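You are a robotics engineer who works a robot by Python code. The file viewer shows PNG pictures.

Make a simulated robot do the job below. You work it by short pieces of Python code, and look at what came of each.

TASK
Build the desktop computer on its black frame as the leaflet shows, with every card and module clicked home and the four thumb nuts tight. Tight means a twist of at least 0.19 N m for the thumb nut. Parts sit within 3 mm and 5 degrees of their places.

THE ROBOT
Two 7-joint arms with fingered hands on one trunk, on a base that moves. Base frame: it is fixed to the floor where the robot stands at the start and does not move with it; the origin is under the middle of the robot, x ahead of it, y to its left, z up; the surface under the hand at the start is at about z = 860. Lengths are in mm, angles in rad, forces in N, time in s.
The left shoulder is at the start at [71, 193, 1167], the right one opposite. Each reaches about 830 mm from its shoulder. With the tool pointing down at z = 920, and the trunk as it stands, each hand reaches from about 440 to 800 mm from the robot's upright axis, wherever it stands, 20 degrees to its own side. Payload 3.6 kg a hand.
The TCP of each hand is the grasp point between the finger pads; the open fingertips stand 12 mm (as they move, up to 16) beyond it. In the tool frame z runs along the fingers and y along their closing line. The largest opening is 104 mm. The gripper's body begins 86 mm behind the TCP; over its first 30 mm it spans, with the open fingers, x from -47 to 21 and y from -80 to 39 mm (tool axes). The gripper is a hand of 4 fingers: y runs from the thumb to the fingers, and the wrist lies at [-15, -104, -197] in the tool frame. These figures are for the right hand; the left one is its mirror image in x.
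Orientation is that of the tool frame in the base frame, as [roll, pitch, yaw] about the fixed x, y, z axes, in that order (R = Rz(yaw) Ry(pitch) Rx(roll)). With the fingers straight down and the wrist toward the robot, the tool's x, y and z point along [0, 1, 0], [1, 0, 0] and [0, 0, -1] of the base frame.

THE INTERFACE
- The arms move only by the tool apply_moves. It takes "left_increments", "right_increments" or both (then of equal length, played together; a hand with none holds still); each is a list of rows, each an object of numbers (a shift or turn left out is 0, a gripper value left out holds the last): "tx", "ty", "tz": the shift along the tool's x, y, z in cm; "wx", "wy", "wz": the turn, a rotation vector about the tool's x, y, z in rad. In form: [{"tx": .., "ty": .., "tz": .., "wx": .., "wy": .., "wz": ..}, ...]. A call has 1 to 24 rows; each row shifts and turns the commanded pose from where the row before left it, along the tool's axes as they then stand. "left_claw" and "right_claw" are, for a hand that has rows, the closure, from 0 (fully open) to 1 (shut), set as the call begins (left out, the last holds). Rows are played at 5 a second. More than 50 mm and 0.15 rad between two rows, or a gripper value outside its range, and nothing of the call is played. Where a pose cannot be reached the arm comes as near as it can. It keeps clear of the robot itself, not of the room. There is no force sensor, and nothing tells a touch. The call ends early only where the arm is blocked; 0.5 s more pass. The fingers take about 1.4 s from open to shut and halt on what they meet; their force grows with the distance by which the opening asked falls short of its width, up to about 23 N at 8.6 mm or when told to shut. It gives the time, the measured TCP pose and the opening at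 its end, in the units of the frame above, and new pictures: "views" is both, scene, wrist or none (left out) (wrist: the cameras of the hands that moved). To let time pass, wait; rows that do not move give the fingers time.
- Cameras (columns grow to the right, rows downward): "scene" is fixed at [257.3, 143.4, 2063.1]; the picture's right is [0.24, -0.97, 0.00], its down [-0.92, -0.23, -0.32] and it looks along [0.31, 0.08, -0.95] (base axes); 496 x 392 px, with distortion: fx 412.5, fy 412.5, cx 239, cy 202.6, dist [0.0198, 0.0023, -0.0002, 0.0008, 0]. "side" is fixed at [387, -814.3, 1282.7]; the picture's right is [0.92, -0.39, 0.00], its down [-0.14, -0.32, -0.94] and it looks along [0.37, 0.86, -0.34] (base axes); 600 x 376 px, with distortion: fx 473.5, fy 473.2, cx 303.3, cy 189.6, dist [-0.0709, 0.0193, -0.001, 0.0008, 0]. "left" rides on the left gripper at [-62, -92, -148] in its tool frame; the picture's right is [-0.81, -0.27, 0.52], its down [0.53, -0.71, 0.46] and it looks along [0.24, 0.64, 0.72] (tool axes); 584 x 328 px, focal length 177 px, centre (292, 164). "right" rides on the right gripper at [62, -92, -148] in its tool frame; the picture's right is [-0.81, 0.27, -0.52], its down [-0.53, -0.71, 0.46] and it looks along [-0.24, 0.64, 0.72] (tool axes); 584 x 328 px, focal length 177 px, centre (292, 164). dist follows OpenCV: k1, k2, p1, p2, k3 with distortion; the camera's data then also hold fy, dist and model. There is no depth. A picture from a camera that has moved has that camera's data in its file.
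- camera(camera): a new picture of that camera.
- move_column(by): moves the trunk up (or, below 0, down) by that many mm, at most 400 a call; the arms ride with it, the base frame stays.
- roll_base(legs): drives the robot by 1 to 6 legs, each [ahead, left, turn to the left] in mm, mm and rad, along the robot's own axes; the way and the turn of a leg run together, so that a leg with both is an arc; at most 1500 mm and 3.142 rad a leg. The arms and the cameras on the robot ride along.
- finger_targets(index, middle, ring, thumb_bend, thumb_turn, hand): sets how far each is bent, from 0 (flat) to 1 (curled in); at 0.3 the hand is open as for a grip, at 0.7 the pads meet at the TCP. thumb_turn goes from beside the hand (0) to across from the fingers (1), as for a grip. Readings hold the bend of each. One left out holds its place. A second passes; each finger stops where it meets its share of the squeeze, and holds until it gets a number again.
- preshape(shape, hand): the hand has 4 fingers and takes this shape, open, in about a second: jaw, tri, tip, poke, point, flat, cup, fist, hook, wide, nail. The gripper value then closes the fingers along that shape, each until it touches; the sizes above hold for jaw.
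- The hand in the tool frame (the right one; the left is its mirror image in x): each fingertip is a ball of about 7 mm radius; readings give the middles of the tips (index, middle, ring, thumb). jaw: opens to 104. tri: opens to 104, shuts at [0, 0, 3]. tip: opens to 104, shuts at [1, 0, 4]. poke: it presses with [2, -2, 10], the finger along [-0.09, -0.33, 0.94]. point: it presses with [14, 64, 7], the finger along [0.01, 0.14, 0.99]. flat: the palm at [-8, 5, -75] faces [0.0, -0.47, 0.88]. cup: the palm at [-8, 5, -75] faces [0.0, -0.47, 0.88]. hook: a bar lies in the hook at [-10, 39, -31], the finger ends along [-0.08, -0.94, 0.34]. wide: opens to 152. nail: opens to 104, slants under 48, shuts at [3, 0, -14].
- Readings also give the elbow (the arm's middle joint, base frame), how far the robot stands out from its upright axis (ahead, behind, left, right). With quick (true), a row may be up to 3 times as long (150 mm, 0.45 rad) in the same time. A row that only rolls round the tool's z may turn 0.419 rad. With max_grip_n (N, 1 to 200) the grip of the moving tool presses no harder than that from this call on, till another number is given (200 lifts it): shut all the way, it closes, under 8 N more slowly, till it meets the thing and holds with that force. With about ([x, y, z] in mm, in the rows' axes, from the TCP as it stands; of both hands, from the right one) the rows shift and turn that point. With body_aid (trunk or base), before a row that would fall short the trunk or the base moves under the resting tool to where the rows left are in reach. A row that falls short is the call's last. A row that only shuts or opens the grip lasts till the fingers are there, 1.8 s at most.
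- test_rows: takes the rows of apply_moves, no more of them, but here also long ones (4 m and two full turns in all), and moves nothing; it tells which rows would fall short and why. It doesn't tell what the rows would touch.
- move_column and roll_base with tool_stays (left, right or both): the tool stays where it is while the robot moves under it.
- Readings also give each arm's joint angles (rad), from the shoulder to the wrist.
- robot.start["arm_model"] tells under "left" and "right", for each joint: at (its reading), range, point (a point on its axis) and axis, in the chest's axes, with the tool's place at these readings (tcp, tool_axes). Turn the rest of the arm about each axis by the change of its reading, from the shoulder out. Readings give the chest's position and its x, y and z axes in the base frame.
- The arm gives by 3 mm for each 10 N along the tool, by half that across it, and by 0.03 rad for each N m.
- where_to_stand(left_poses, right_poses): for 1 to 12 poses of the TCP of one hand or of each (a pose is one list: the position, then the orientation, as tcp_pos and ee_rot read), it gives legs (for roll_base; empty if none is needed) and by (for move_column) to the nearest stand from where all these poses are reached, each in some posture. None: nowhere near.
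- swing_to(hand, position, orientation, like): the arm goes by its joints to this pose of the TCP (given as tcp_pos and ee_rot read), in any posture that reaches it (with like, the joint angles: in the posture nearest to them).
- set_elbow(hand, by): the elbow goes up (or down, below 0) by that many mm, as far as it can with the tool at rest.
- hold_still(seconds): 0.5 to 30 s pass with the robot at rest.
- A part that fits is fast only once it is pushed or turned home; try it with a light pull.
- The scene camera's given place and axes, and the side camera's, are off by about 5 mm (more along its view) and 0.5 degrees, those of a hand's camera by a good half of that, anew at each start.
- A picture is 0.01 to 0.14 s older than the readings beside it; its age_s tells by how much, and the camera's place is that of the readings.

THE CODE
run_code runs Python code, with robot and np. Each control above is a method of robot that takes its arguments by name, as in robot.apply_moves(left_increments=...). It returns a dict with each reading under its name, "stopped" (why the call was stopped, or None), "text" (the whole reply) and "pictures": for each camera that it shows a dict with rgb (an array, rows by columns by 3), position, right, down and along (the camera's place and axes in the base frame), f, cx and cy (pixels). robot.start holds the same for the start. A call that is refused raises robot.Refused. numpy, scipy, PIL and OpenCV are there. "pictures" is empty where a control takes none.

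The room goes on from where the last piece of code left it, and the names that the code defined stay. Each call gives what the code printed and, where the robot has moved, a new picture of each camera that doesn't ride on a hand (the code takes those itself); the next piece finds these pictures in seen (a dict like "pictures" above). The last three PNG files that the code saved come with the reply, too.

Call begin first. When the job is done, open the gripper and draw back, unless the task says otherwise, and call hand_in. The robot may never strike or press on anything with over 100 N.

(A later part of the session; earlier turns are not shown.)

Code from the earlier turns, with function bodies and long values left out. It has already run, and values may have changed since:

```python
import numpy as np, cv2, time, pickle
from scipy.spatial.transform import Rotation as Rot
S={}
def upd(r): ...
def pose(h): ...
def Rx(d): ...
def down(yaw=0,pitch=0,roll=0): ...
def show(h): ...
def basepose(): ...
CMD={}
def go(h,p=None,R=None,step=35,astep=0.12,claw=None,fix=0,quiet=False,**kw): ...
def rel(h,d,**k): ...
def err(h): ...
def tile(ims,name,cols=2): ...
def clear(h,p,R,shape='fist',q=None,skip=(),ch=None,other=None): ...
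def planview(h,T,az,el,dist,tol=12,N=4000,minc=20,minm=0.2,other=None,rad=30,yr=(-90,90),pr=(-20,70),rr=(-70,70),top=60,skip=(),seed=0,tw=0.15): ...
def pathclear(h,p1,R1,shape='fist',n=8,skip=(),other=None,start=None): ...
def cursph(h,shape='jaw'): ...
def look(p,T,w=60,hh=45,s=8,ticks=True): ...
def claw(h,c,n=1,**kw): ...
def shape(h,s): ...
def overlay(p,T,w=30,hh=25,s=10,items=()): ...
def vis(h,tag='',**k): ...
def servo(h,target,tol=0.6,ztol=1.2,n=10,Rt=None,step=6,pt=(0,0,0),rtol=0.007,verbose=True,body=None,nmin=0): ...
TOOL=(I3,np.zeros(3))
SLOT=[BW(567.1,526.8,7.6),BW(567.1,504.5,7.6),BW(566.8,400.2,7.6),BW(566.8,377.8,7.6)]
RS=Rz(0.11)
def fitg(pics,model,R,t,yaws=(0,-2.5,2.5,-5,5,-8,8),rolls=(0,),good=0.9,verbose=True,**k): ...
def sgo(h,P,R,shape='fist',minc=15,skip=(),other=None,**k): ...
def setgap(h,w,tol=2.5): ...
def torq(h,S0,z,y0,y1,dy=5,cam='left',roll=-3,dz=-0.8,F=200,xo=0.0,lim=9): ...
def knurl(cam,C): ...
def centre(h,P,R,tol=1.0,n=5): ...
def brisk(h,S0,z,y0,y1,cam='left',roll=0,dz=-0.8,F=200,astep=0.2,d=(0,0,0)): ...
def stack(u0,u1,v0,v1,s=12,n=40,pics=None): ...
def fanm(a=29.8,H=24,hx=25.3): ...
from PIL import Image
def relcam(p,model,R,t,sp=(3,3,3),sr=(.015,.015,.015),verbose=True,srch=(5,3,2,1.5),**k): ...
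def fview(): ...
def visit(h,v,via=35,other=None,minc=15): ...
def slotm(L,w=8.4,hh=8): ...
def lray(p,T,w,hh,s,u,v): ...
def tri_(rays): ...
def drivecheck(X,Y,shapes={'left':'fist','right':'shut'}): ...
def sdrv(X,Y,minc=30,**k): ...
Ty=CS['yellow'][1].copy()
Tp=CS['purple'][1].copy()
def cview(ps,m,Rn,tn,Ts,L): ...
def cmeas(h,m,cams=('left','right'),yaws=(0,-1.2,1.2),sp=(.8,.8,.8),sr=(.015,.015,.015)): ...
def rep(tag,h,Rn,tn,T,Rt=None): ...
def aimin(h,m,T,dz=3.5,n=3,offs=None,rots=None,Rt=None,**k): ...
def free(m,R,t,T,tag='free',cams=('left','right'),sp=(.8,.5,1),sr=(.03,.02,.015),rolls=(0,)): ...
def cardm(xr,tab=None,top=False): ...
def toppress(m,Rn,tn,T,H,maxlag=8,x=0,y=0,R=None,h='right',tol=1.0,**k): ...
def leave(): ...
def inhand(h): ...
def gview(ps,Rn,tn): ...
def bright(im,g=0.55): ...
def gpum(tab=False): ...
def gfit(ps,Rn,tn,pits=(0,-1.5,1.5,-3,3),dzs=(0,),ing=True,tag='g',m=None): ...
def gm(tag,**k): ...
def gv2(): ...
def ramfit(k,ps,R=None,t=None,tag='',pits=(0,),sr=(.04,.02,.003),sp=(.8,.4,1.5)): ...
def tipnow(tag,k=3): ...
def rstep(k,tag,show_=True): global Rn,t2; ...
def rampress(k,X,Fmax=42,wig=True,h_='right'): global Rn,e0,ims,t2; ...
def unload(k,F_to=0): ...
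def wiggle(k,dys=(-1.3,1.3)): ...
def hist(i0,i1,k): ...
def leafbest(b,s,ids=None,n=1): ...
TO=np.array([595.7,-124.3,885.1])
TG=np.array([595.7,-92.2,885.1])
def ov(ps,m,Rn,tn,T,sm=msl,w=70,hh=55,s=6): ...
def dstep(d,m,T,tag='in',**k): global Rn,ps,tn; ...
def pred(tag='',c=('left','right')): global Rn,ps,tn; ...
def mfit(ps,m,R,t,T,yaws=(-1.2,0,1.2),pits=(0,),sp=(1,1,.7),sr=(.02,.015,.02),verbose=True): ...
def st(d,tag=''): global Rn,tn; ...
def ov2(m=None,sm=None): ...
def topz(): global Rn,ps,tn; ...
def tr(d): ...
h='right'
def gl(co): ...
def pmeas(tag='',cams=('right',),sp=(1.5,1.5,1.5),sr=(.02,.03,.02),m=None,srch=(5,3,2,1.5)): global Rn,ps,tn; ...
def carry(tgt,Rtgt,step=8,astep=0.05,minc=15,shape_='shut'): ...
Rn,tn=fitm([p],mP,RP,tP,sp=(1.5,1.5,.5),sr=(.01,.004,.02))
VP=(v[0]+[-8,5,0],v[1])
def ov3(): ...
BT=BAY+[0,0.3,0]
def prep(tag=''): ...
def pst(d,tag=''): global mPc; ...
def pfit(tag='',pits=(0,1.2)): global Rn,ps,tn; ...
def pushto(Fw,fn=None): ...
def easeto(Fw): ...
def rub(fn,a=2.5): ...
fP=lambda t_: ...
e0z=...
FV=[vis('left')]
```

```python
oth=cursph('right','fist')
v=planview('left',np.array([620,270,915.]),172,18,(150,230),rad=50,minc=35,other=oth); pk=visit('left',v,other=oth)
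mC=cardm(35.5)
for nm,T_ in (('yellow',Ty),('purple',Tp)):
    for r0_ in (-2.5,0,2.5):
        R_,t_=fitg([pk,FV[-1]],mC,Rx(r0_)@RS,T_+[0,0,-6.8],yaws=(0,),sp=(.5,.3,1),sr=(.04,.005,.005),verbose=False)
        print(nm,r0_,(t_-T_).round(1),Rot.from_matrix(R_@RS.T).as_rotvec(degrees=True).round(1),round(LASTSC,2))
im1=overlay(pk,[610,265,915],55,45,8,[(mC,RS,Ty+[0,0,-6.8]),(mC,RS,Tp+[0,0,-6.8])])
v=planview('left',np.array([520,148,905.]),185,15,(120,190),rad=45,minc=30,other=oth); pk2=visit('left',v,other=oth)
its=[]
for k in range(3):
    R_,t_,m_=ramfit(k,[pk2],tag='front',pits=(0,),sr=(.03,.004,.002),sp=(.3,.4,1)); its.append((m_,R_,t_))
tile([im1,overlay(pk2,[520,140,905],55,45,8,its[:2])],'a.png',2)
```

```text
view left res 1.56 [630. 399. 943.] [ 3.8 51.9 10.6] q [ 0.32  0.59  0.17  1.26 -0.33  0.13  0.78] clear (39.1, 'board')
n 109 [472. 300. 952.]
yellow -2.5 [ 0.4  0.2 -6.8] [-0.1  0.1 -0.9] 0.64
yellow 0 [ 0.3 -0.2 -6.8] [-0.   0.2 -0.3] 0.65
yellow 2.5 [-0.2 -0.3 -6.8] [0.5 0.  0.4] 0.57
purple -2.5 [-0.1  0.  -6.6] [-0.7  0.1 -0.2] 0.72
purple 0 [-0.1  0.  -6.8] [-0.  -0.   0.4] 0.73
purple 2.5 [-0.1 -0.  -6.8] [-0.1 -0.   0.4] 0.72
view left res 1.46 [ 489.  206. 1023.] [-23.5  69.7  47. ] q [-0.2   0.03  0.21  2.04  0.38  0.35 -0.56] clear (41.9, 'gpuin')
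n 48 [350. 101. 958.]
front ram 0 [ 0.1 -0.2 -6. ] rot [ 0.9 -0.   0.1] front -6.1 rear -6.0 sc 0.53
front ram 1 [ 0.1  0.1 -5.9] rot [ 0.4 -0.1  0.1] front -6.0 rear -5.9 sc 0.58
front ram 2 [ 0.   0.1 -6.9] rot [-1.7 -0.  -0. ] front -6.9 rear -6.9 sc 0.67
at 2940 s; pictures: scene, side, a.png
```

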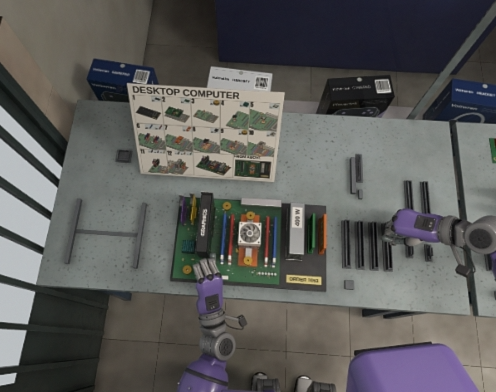

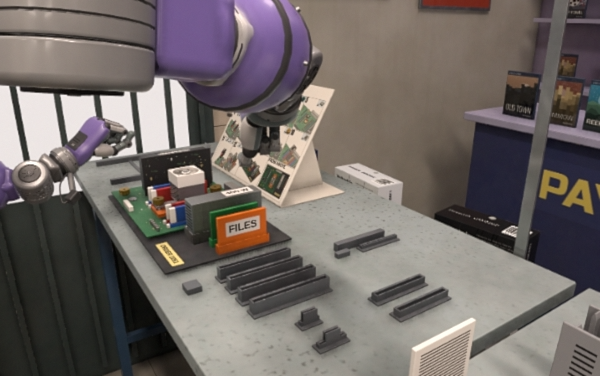

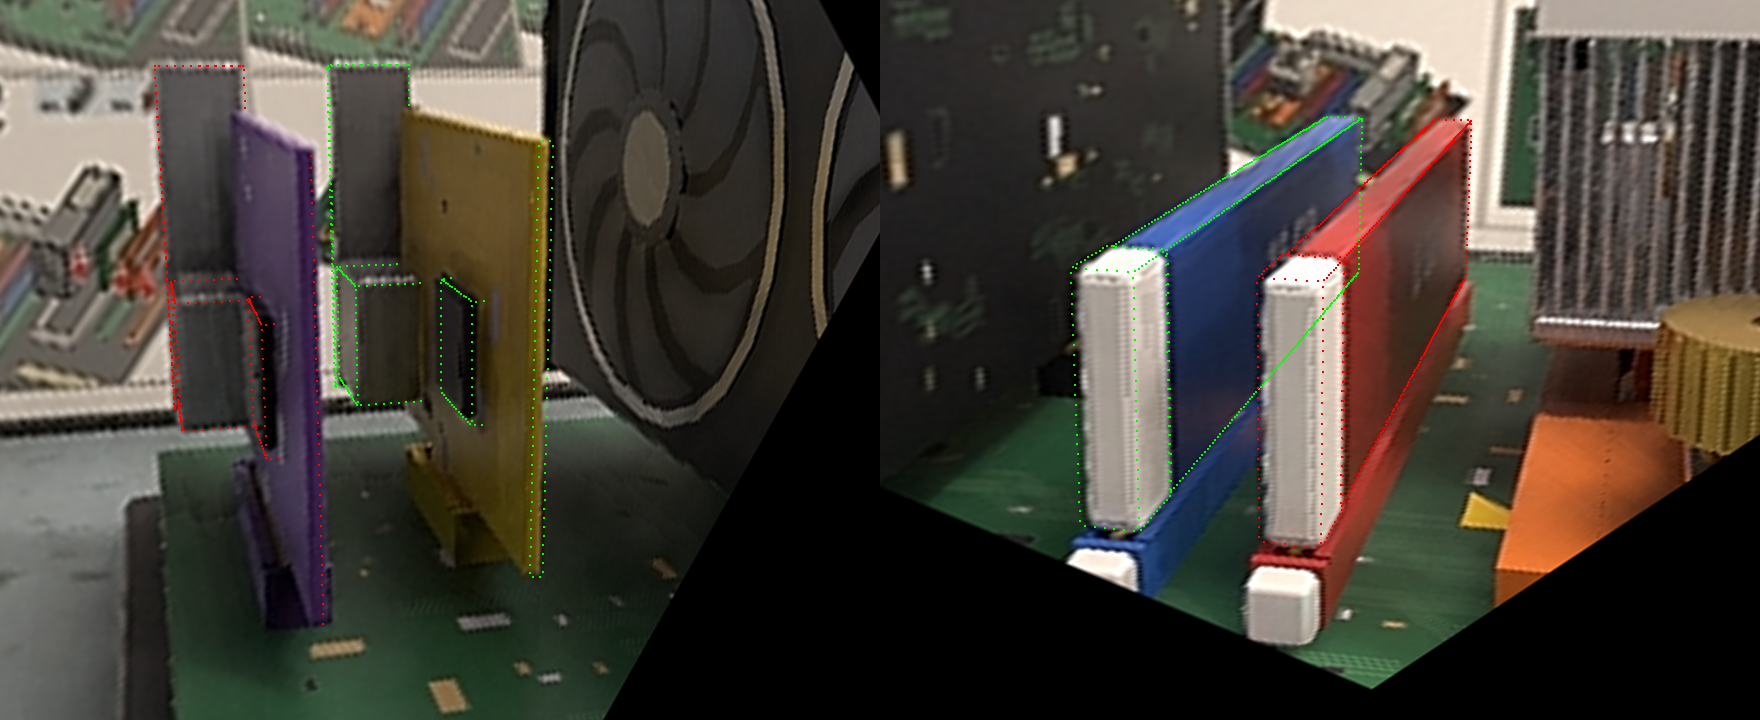

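```python
print(Ty,Tp,SLOT[0])
X,Y,_=basepose()
sgo('left',CMD['left'][0]+[0,40,60],CMD['left'][1],minc=28)
for P_,R_ in [([540,330,1090.],down(-10,35))]:
    P_=np.array(P_); print(pathclear('left',P_,R_)); sgo('left',P_,R_,minc=28)
show('left'); show('right')
sdrv(-60,Y)
for hh_ in ('left','right'):
    print(hh_,clear(hh_,*pose(hh_)[:2],'open'))
for hh_ in ('left','right'):
    shape(hh_,'jaw'); claw(hh_,0,max_grip_n=200); show(hh_)
upd(robot.hold_still(seconds=2))
```

```text
[641.4235585  254.61826269 887.7       ] [634.33112539 283.59572949 887.7       ] [566.18530214 161.64109753 887.3       ]
((83.7, 'gpuin'), np.float64(0.0), np.float64(151.0))
Traceback (most recent call last):
  File "code422", line 5, in <module>
    P_=np.array(P_); print(pathclear('left',P_,R_)); sgo('left',P_,R_,minc=28)
                                                     ~~~^^^^^^^^^^^^^^^^^^^^^^
  File "code165", line 4, in sgo
    if c[0][0]<minc or c[2]>1.0 or c[1]<0.08: raise RuntimeError(('no way',h,c))
                                              ^^^^^^^^^^^^^^^^^^^^^^^^^^^^^^^^^^
RuntimeError: ('no way', 'left', ((83.7, 'gpuin'), np.float64(0.0), np.float64(151.0)))
at 2941 s; pictures: scene, side
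```

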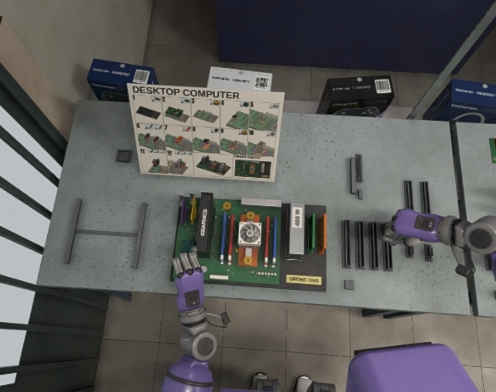

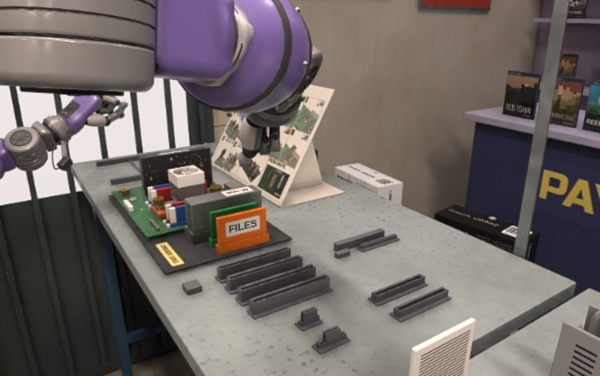

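```python
sdrv(0,-100)
for hh_ in ('left','right'):
    print(hh_,clear(hh_,*pose(hh_)[:2],'shut'))
for hh_ in ('left','right'):
    shape(hh_,'jaw'); claw(hh_,0,max_grip_n=200); show(hh_)
upd(robot.hold_still(seconds=2))
sc=robot.camera(camera='scene')['pictures']['scene']['rgb']; sd=robot.camera(camera='side')['pictures']['side']['rgb']
tile([Image.fromarray(sc[180:305,155:345]).resize((912,600),Image.LANCZOS),Image.fromarray(sd[135:280,95:315]).resize((910,600),Image.LANCZOS)],'a.png',2)
st0=robot.start['pictures']
tile([Image.fromarray(st0['scene']['rgb']).resize((893,706),Image.LANCZOS),Image.fromarray(sc).resize((893,706),Image.LANCZOS),Image.fromarray(st0['side']['rgb']).resize((893,560),Image.LANCZOS),Image.fromarray(sd).resize((893,560),Image.LANCZOS)],'b.png',2)
```

```text
drive clear [(84.2, 'gpuin'), (156.6, 'odrv')]
base [  3.7 -99.9  -0. ]
left (115.2, 'gpuin')
right (162.2, 'odrv')
left pos [ 419.2  257.4 1086.7] ypr [-23.2  70.   46.6] w 99.2 q [-0.278, 0.475, 0.147, 2.206, -1.702, -0.508, 1.806] elb [ -79.  239. 1030.] t 2943.6
right pos [ 491.6 -250.1 1060.4] ypr [69.6 10.2  0. ] w 103.4 q [1.843, 1.011, -1.77, 1.702, 2.147, -0.737, -0.831] elb [ 220. -544. 1285.] t 2945.1
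at 2947 s; pictures: scene, side, a.png, b.png
```

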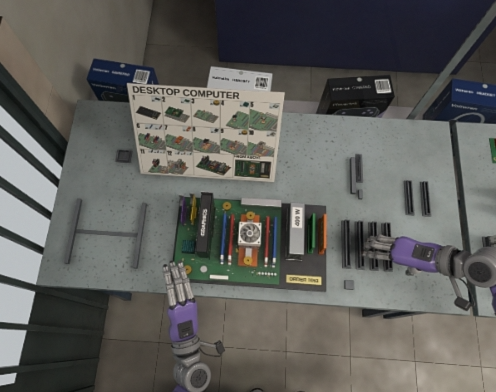

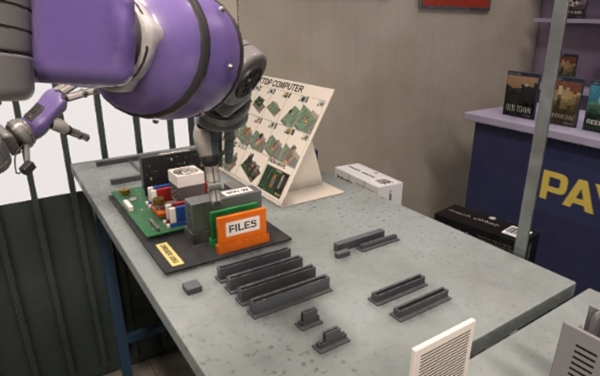

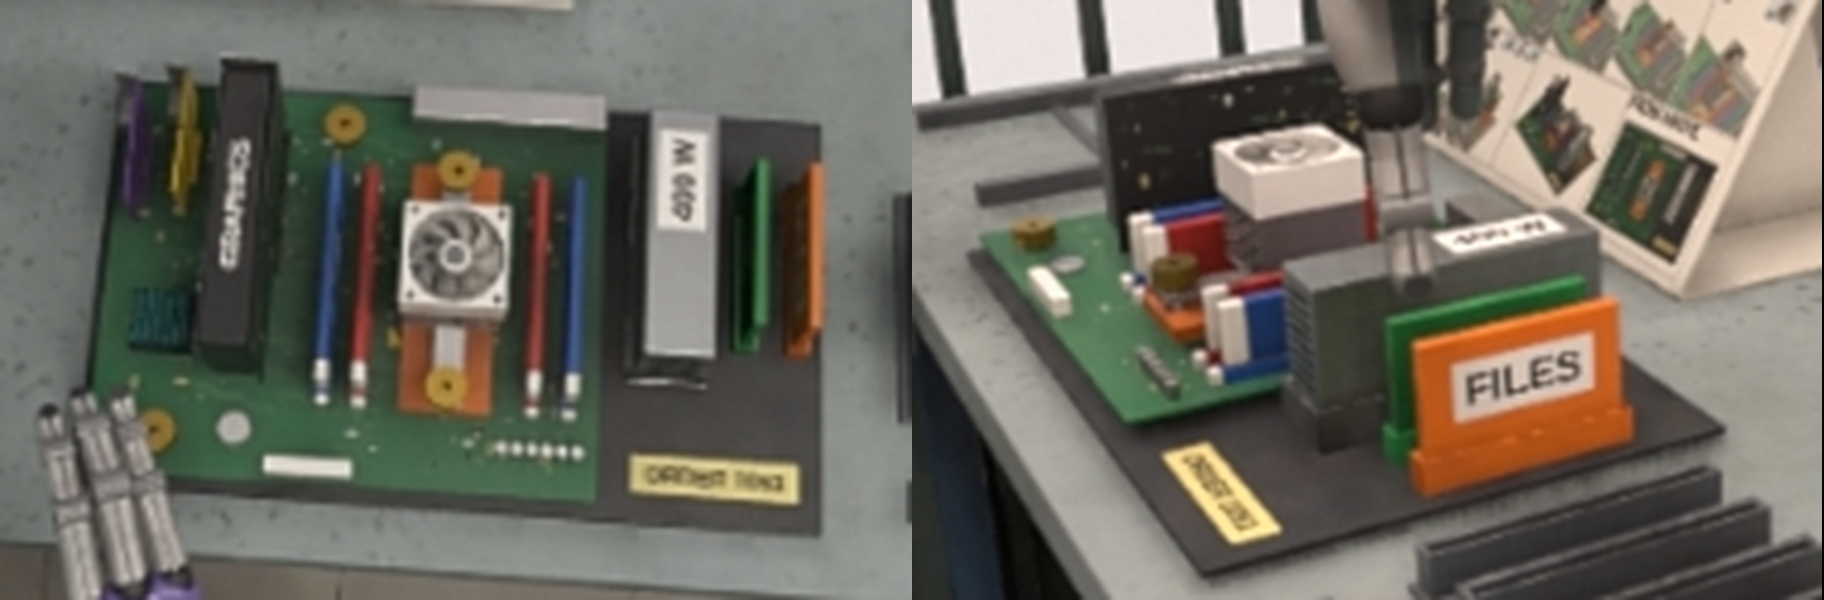

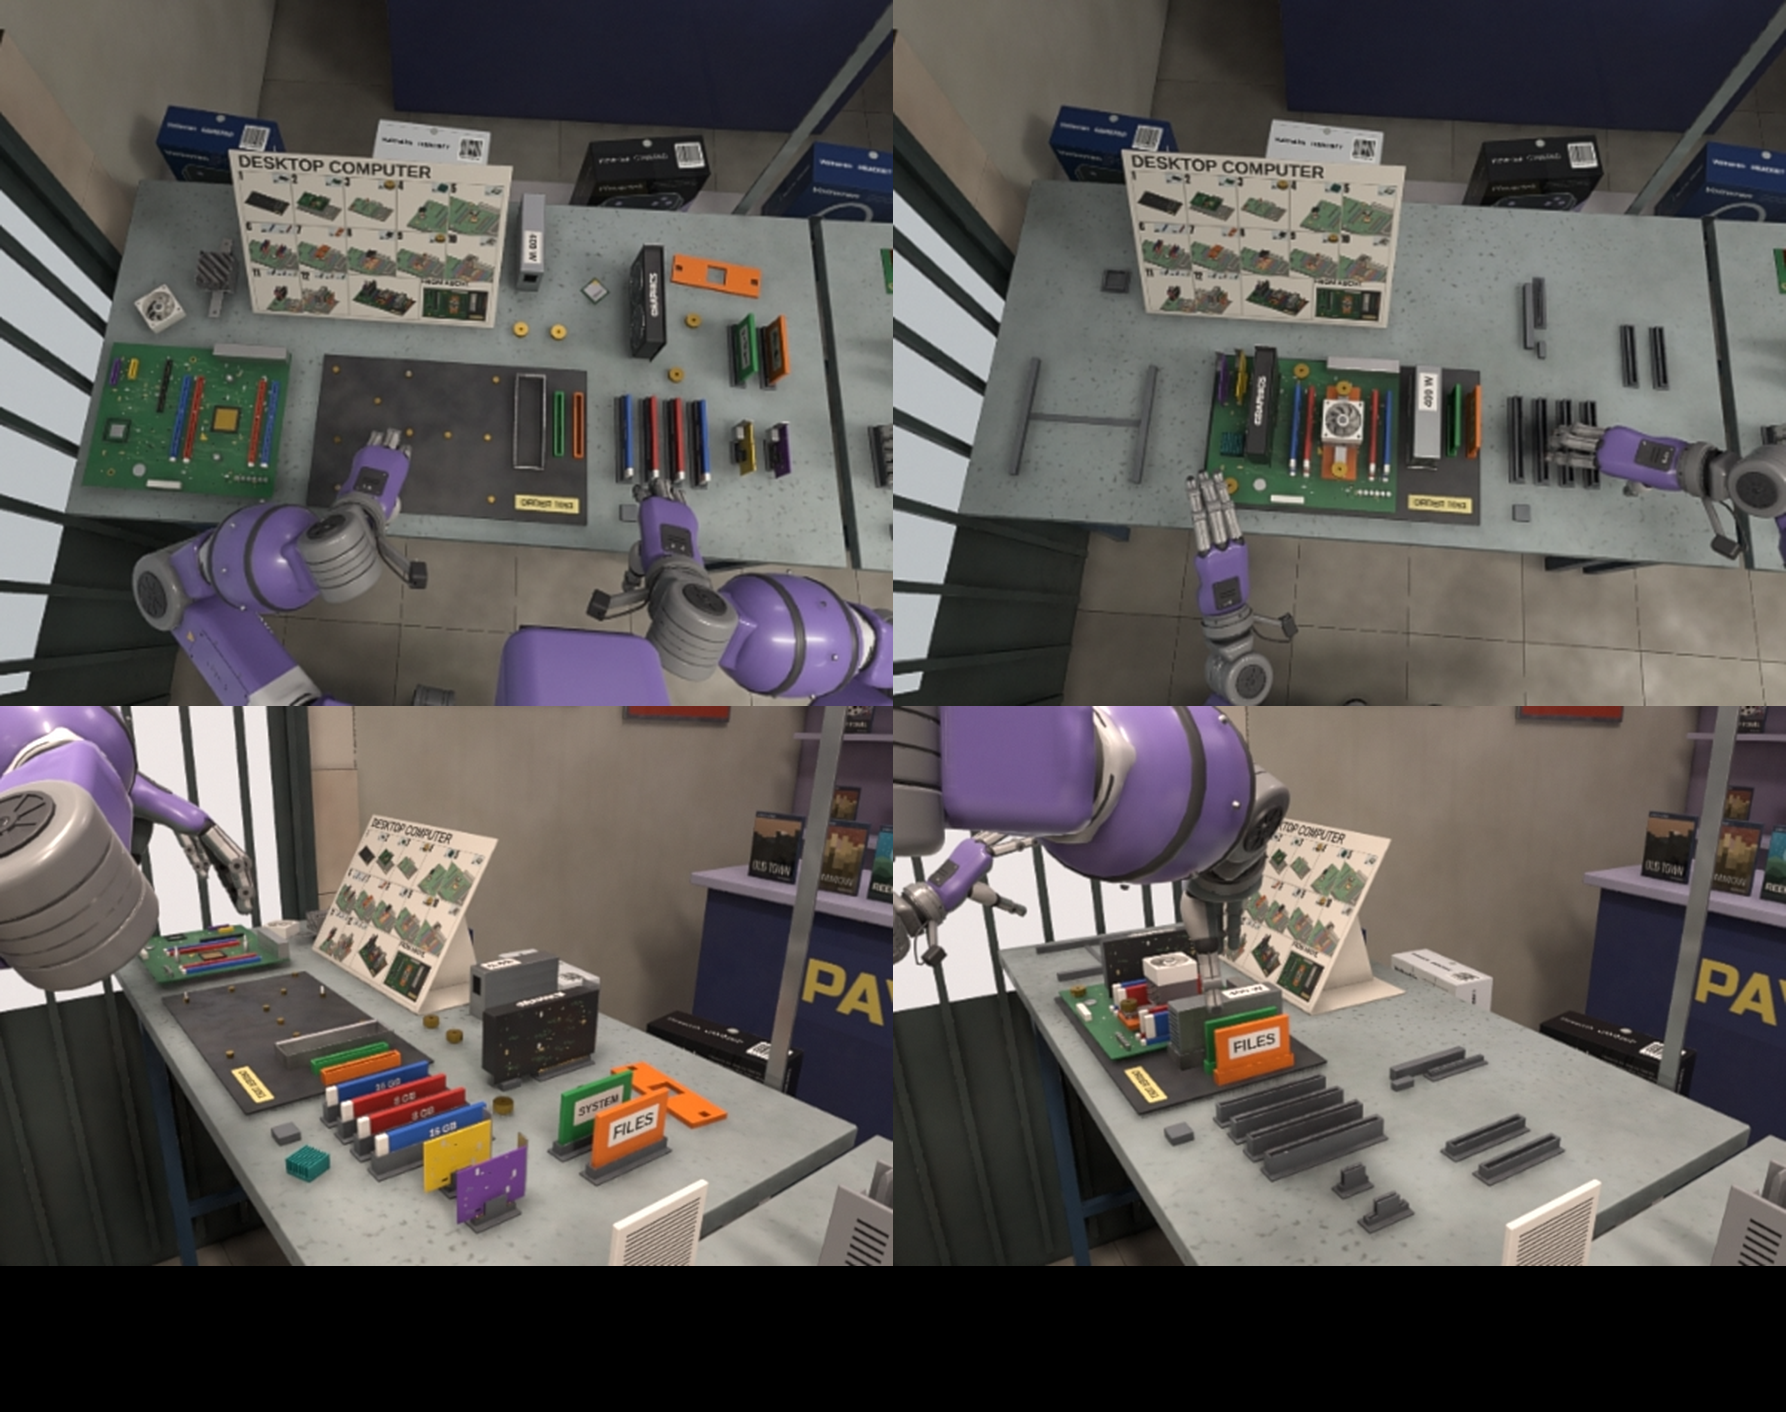

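Request:
hand_in()

```text
Handed in.
```

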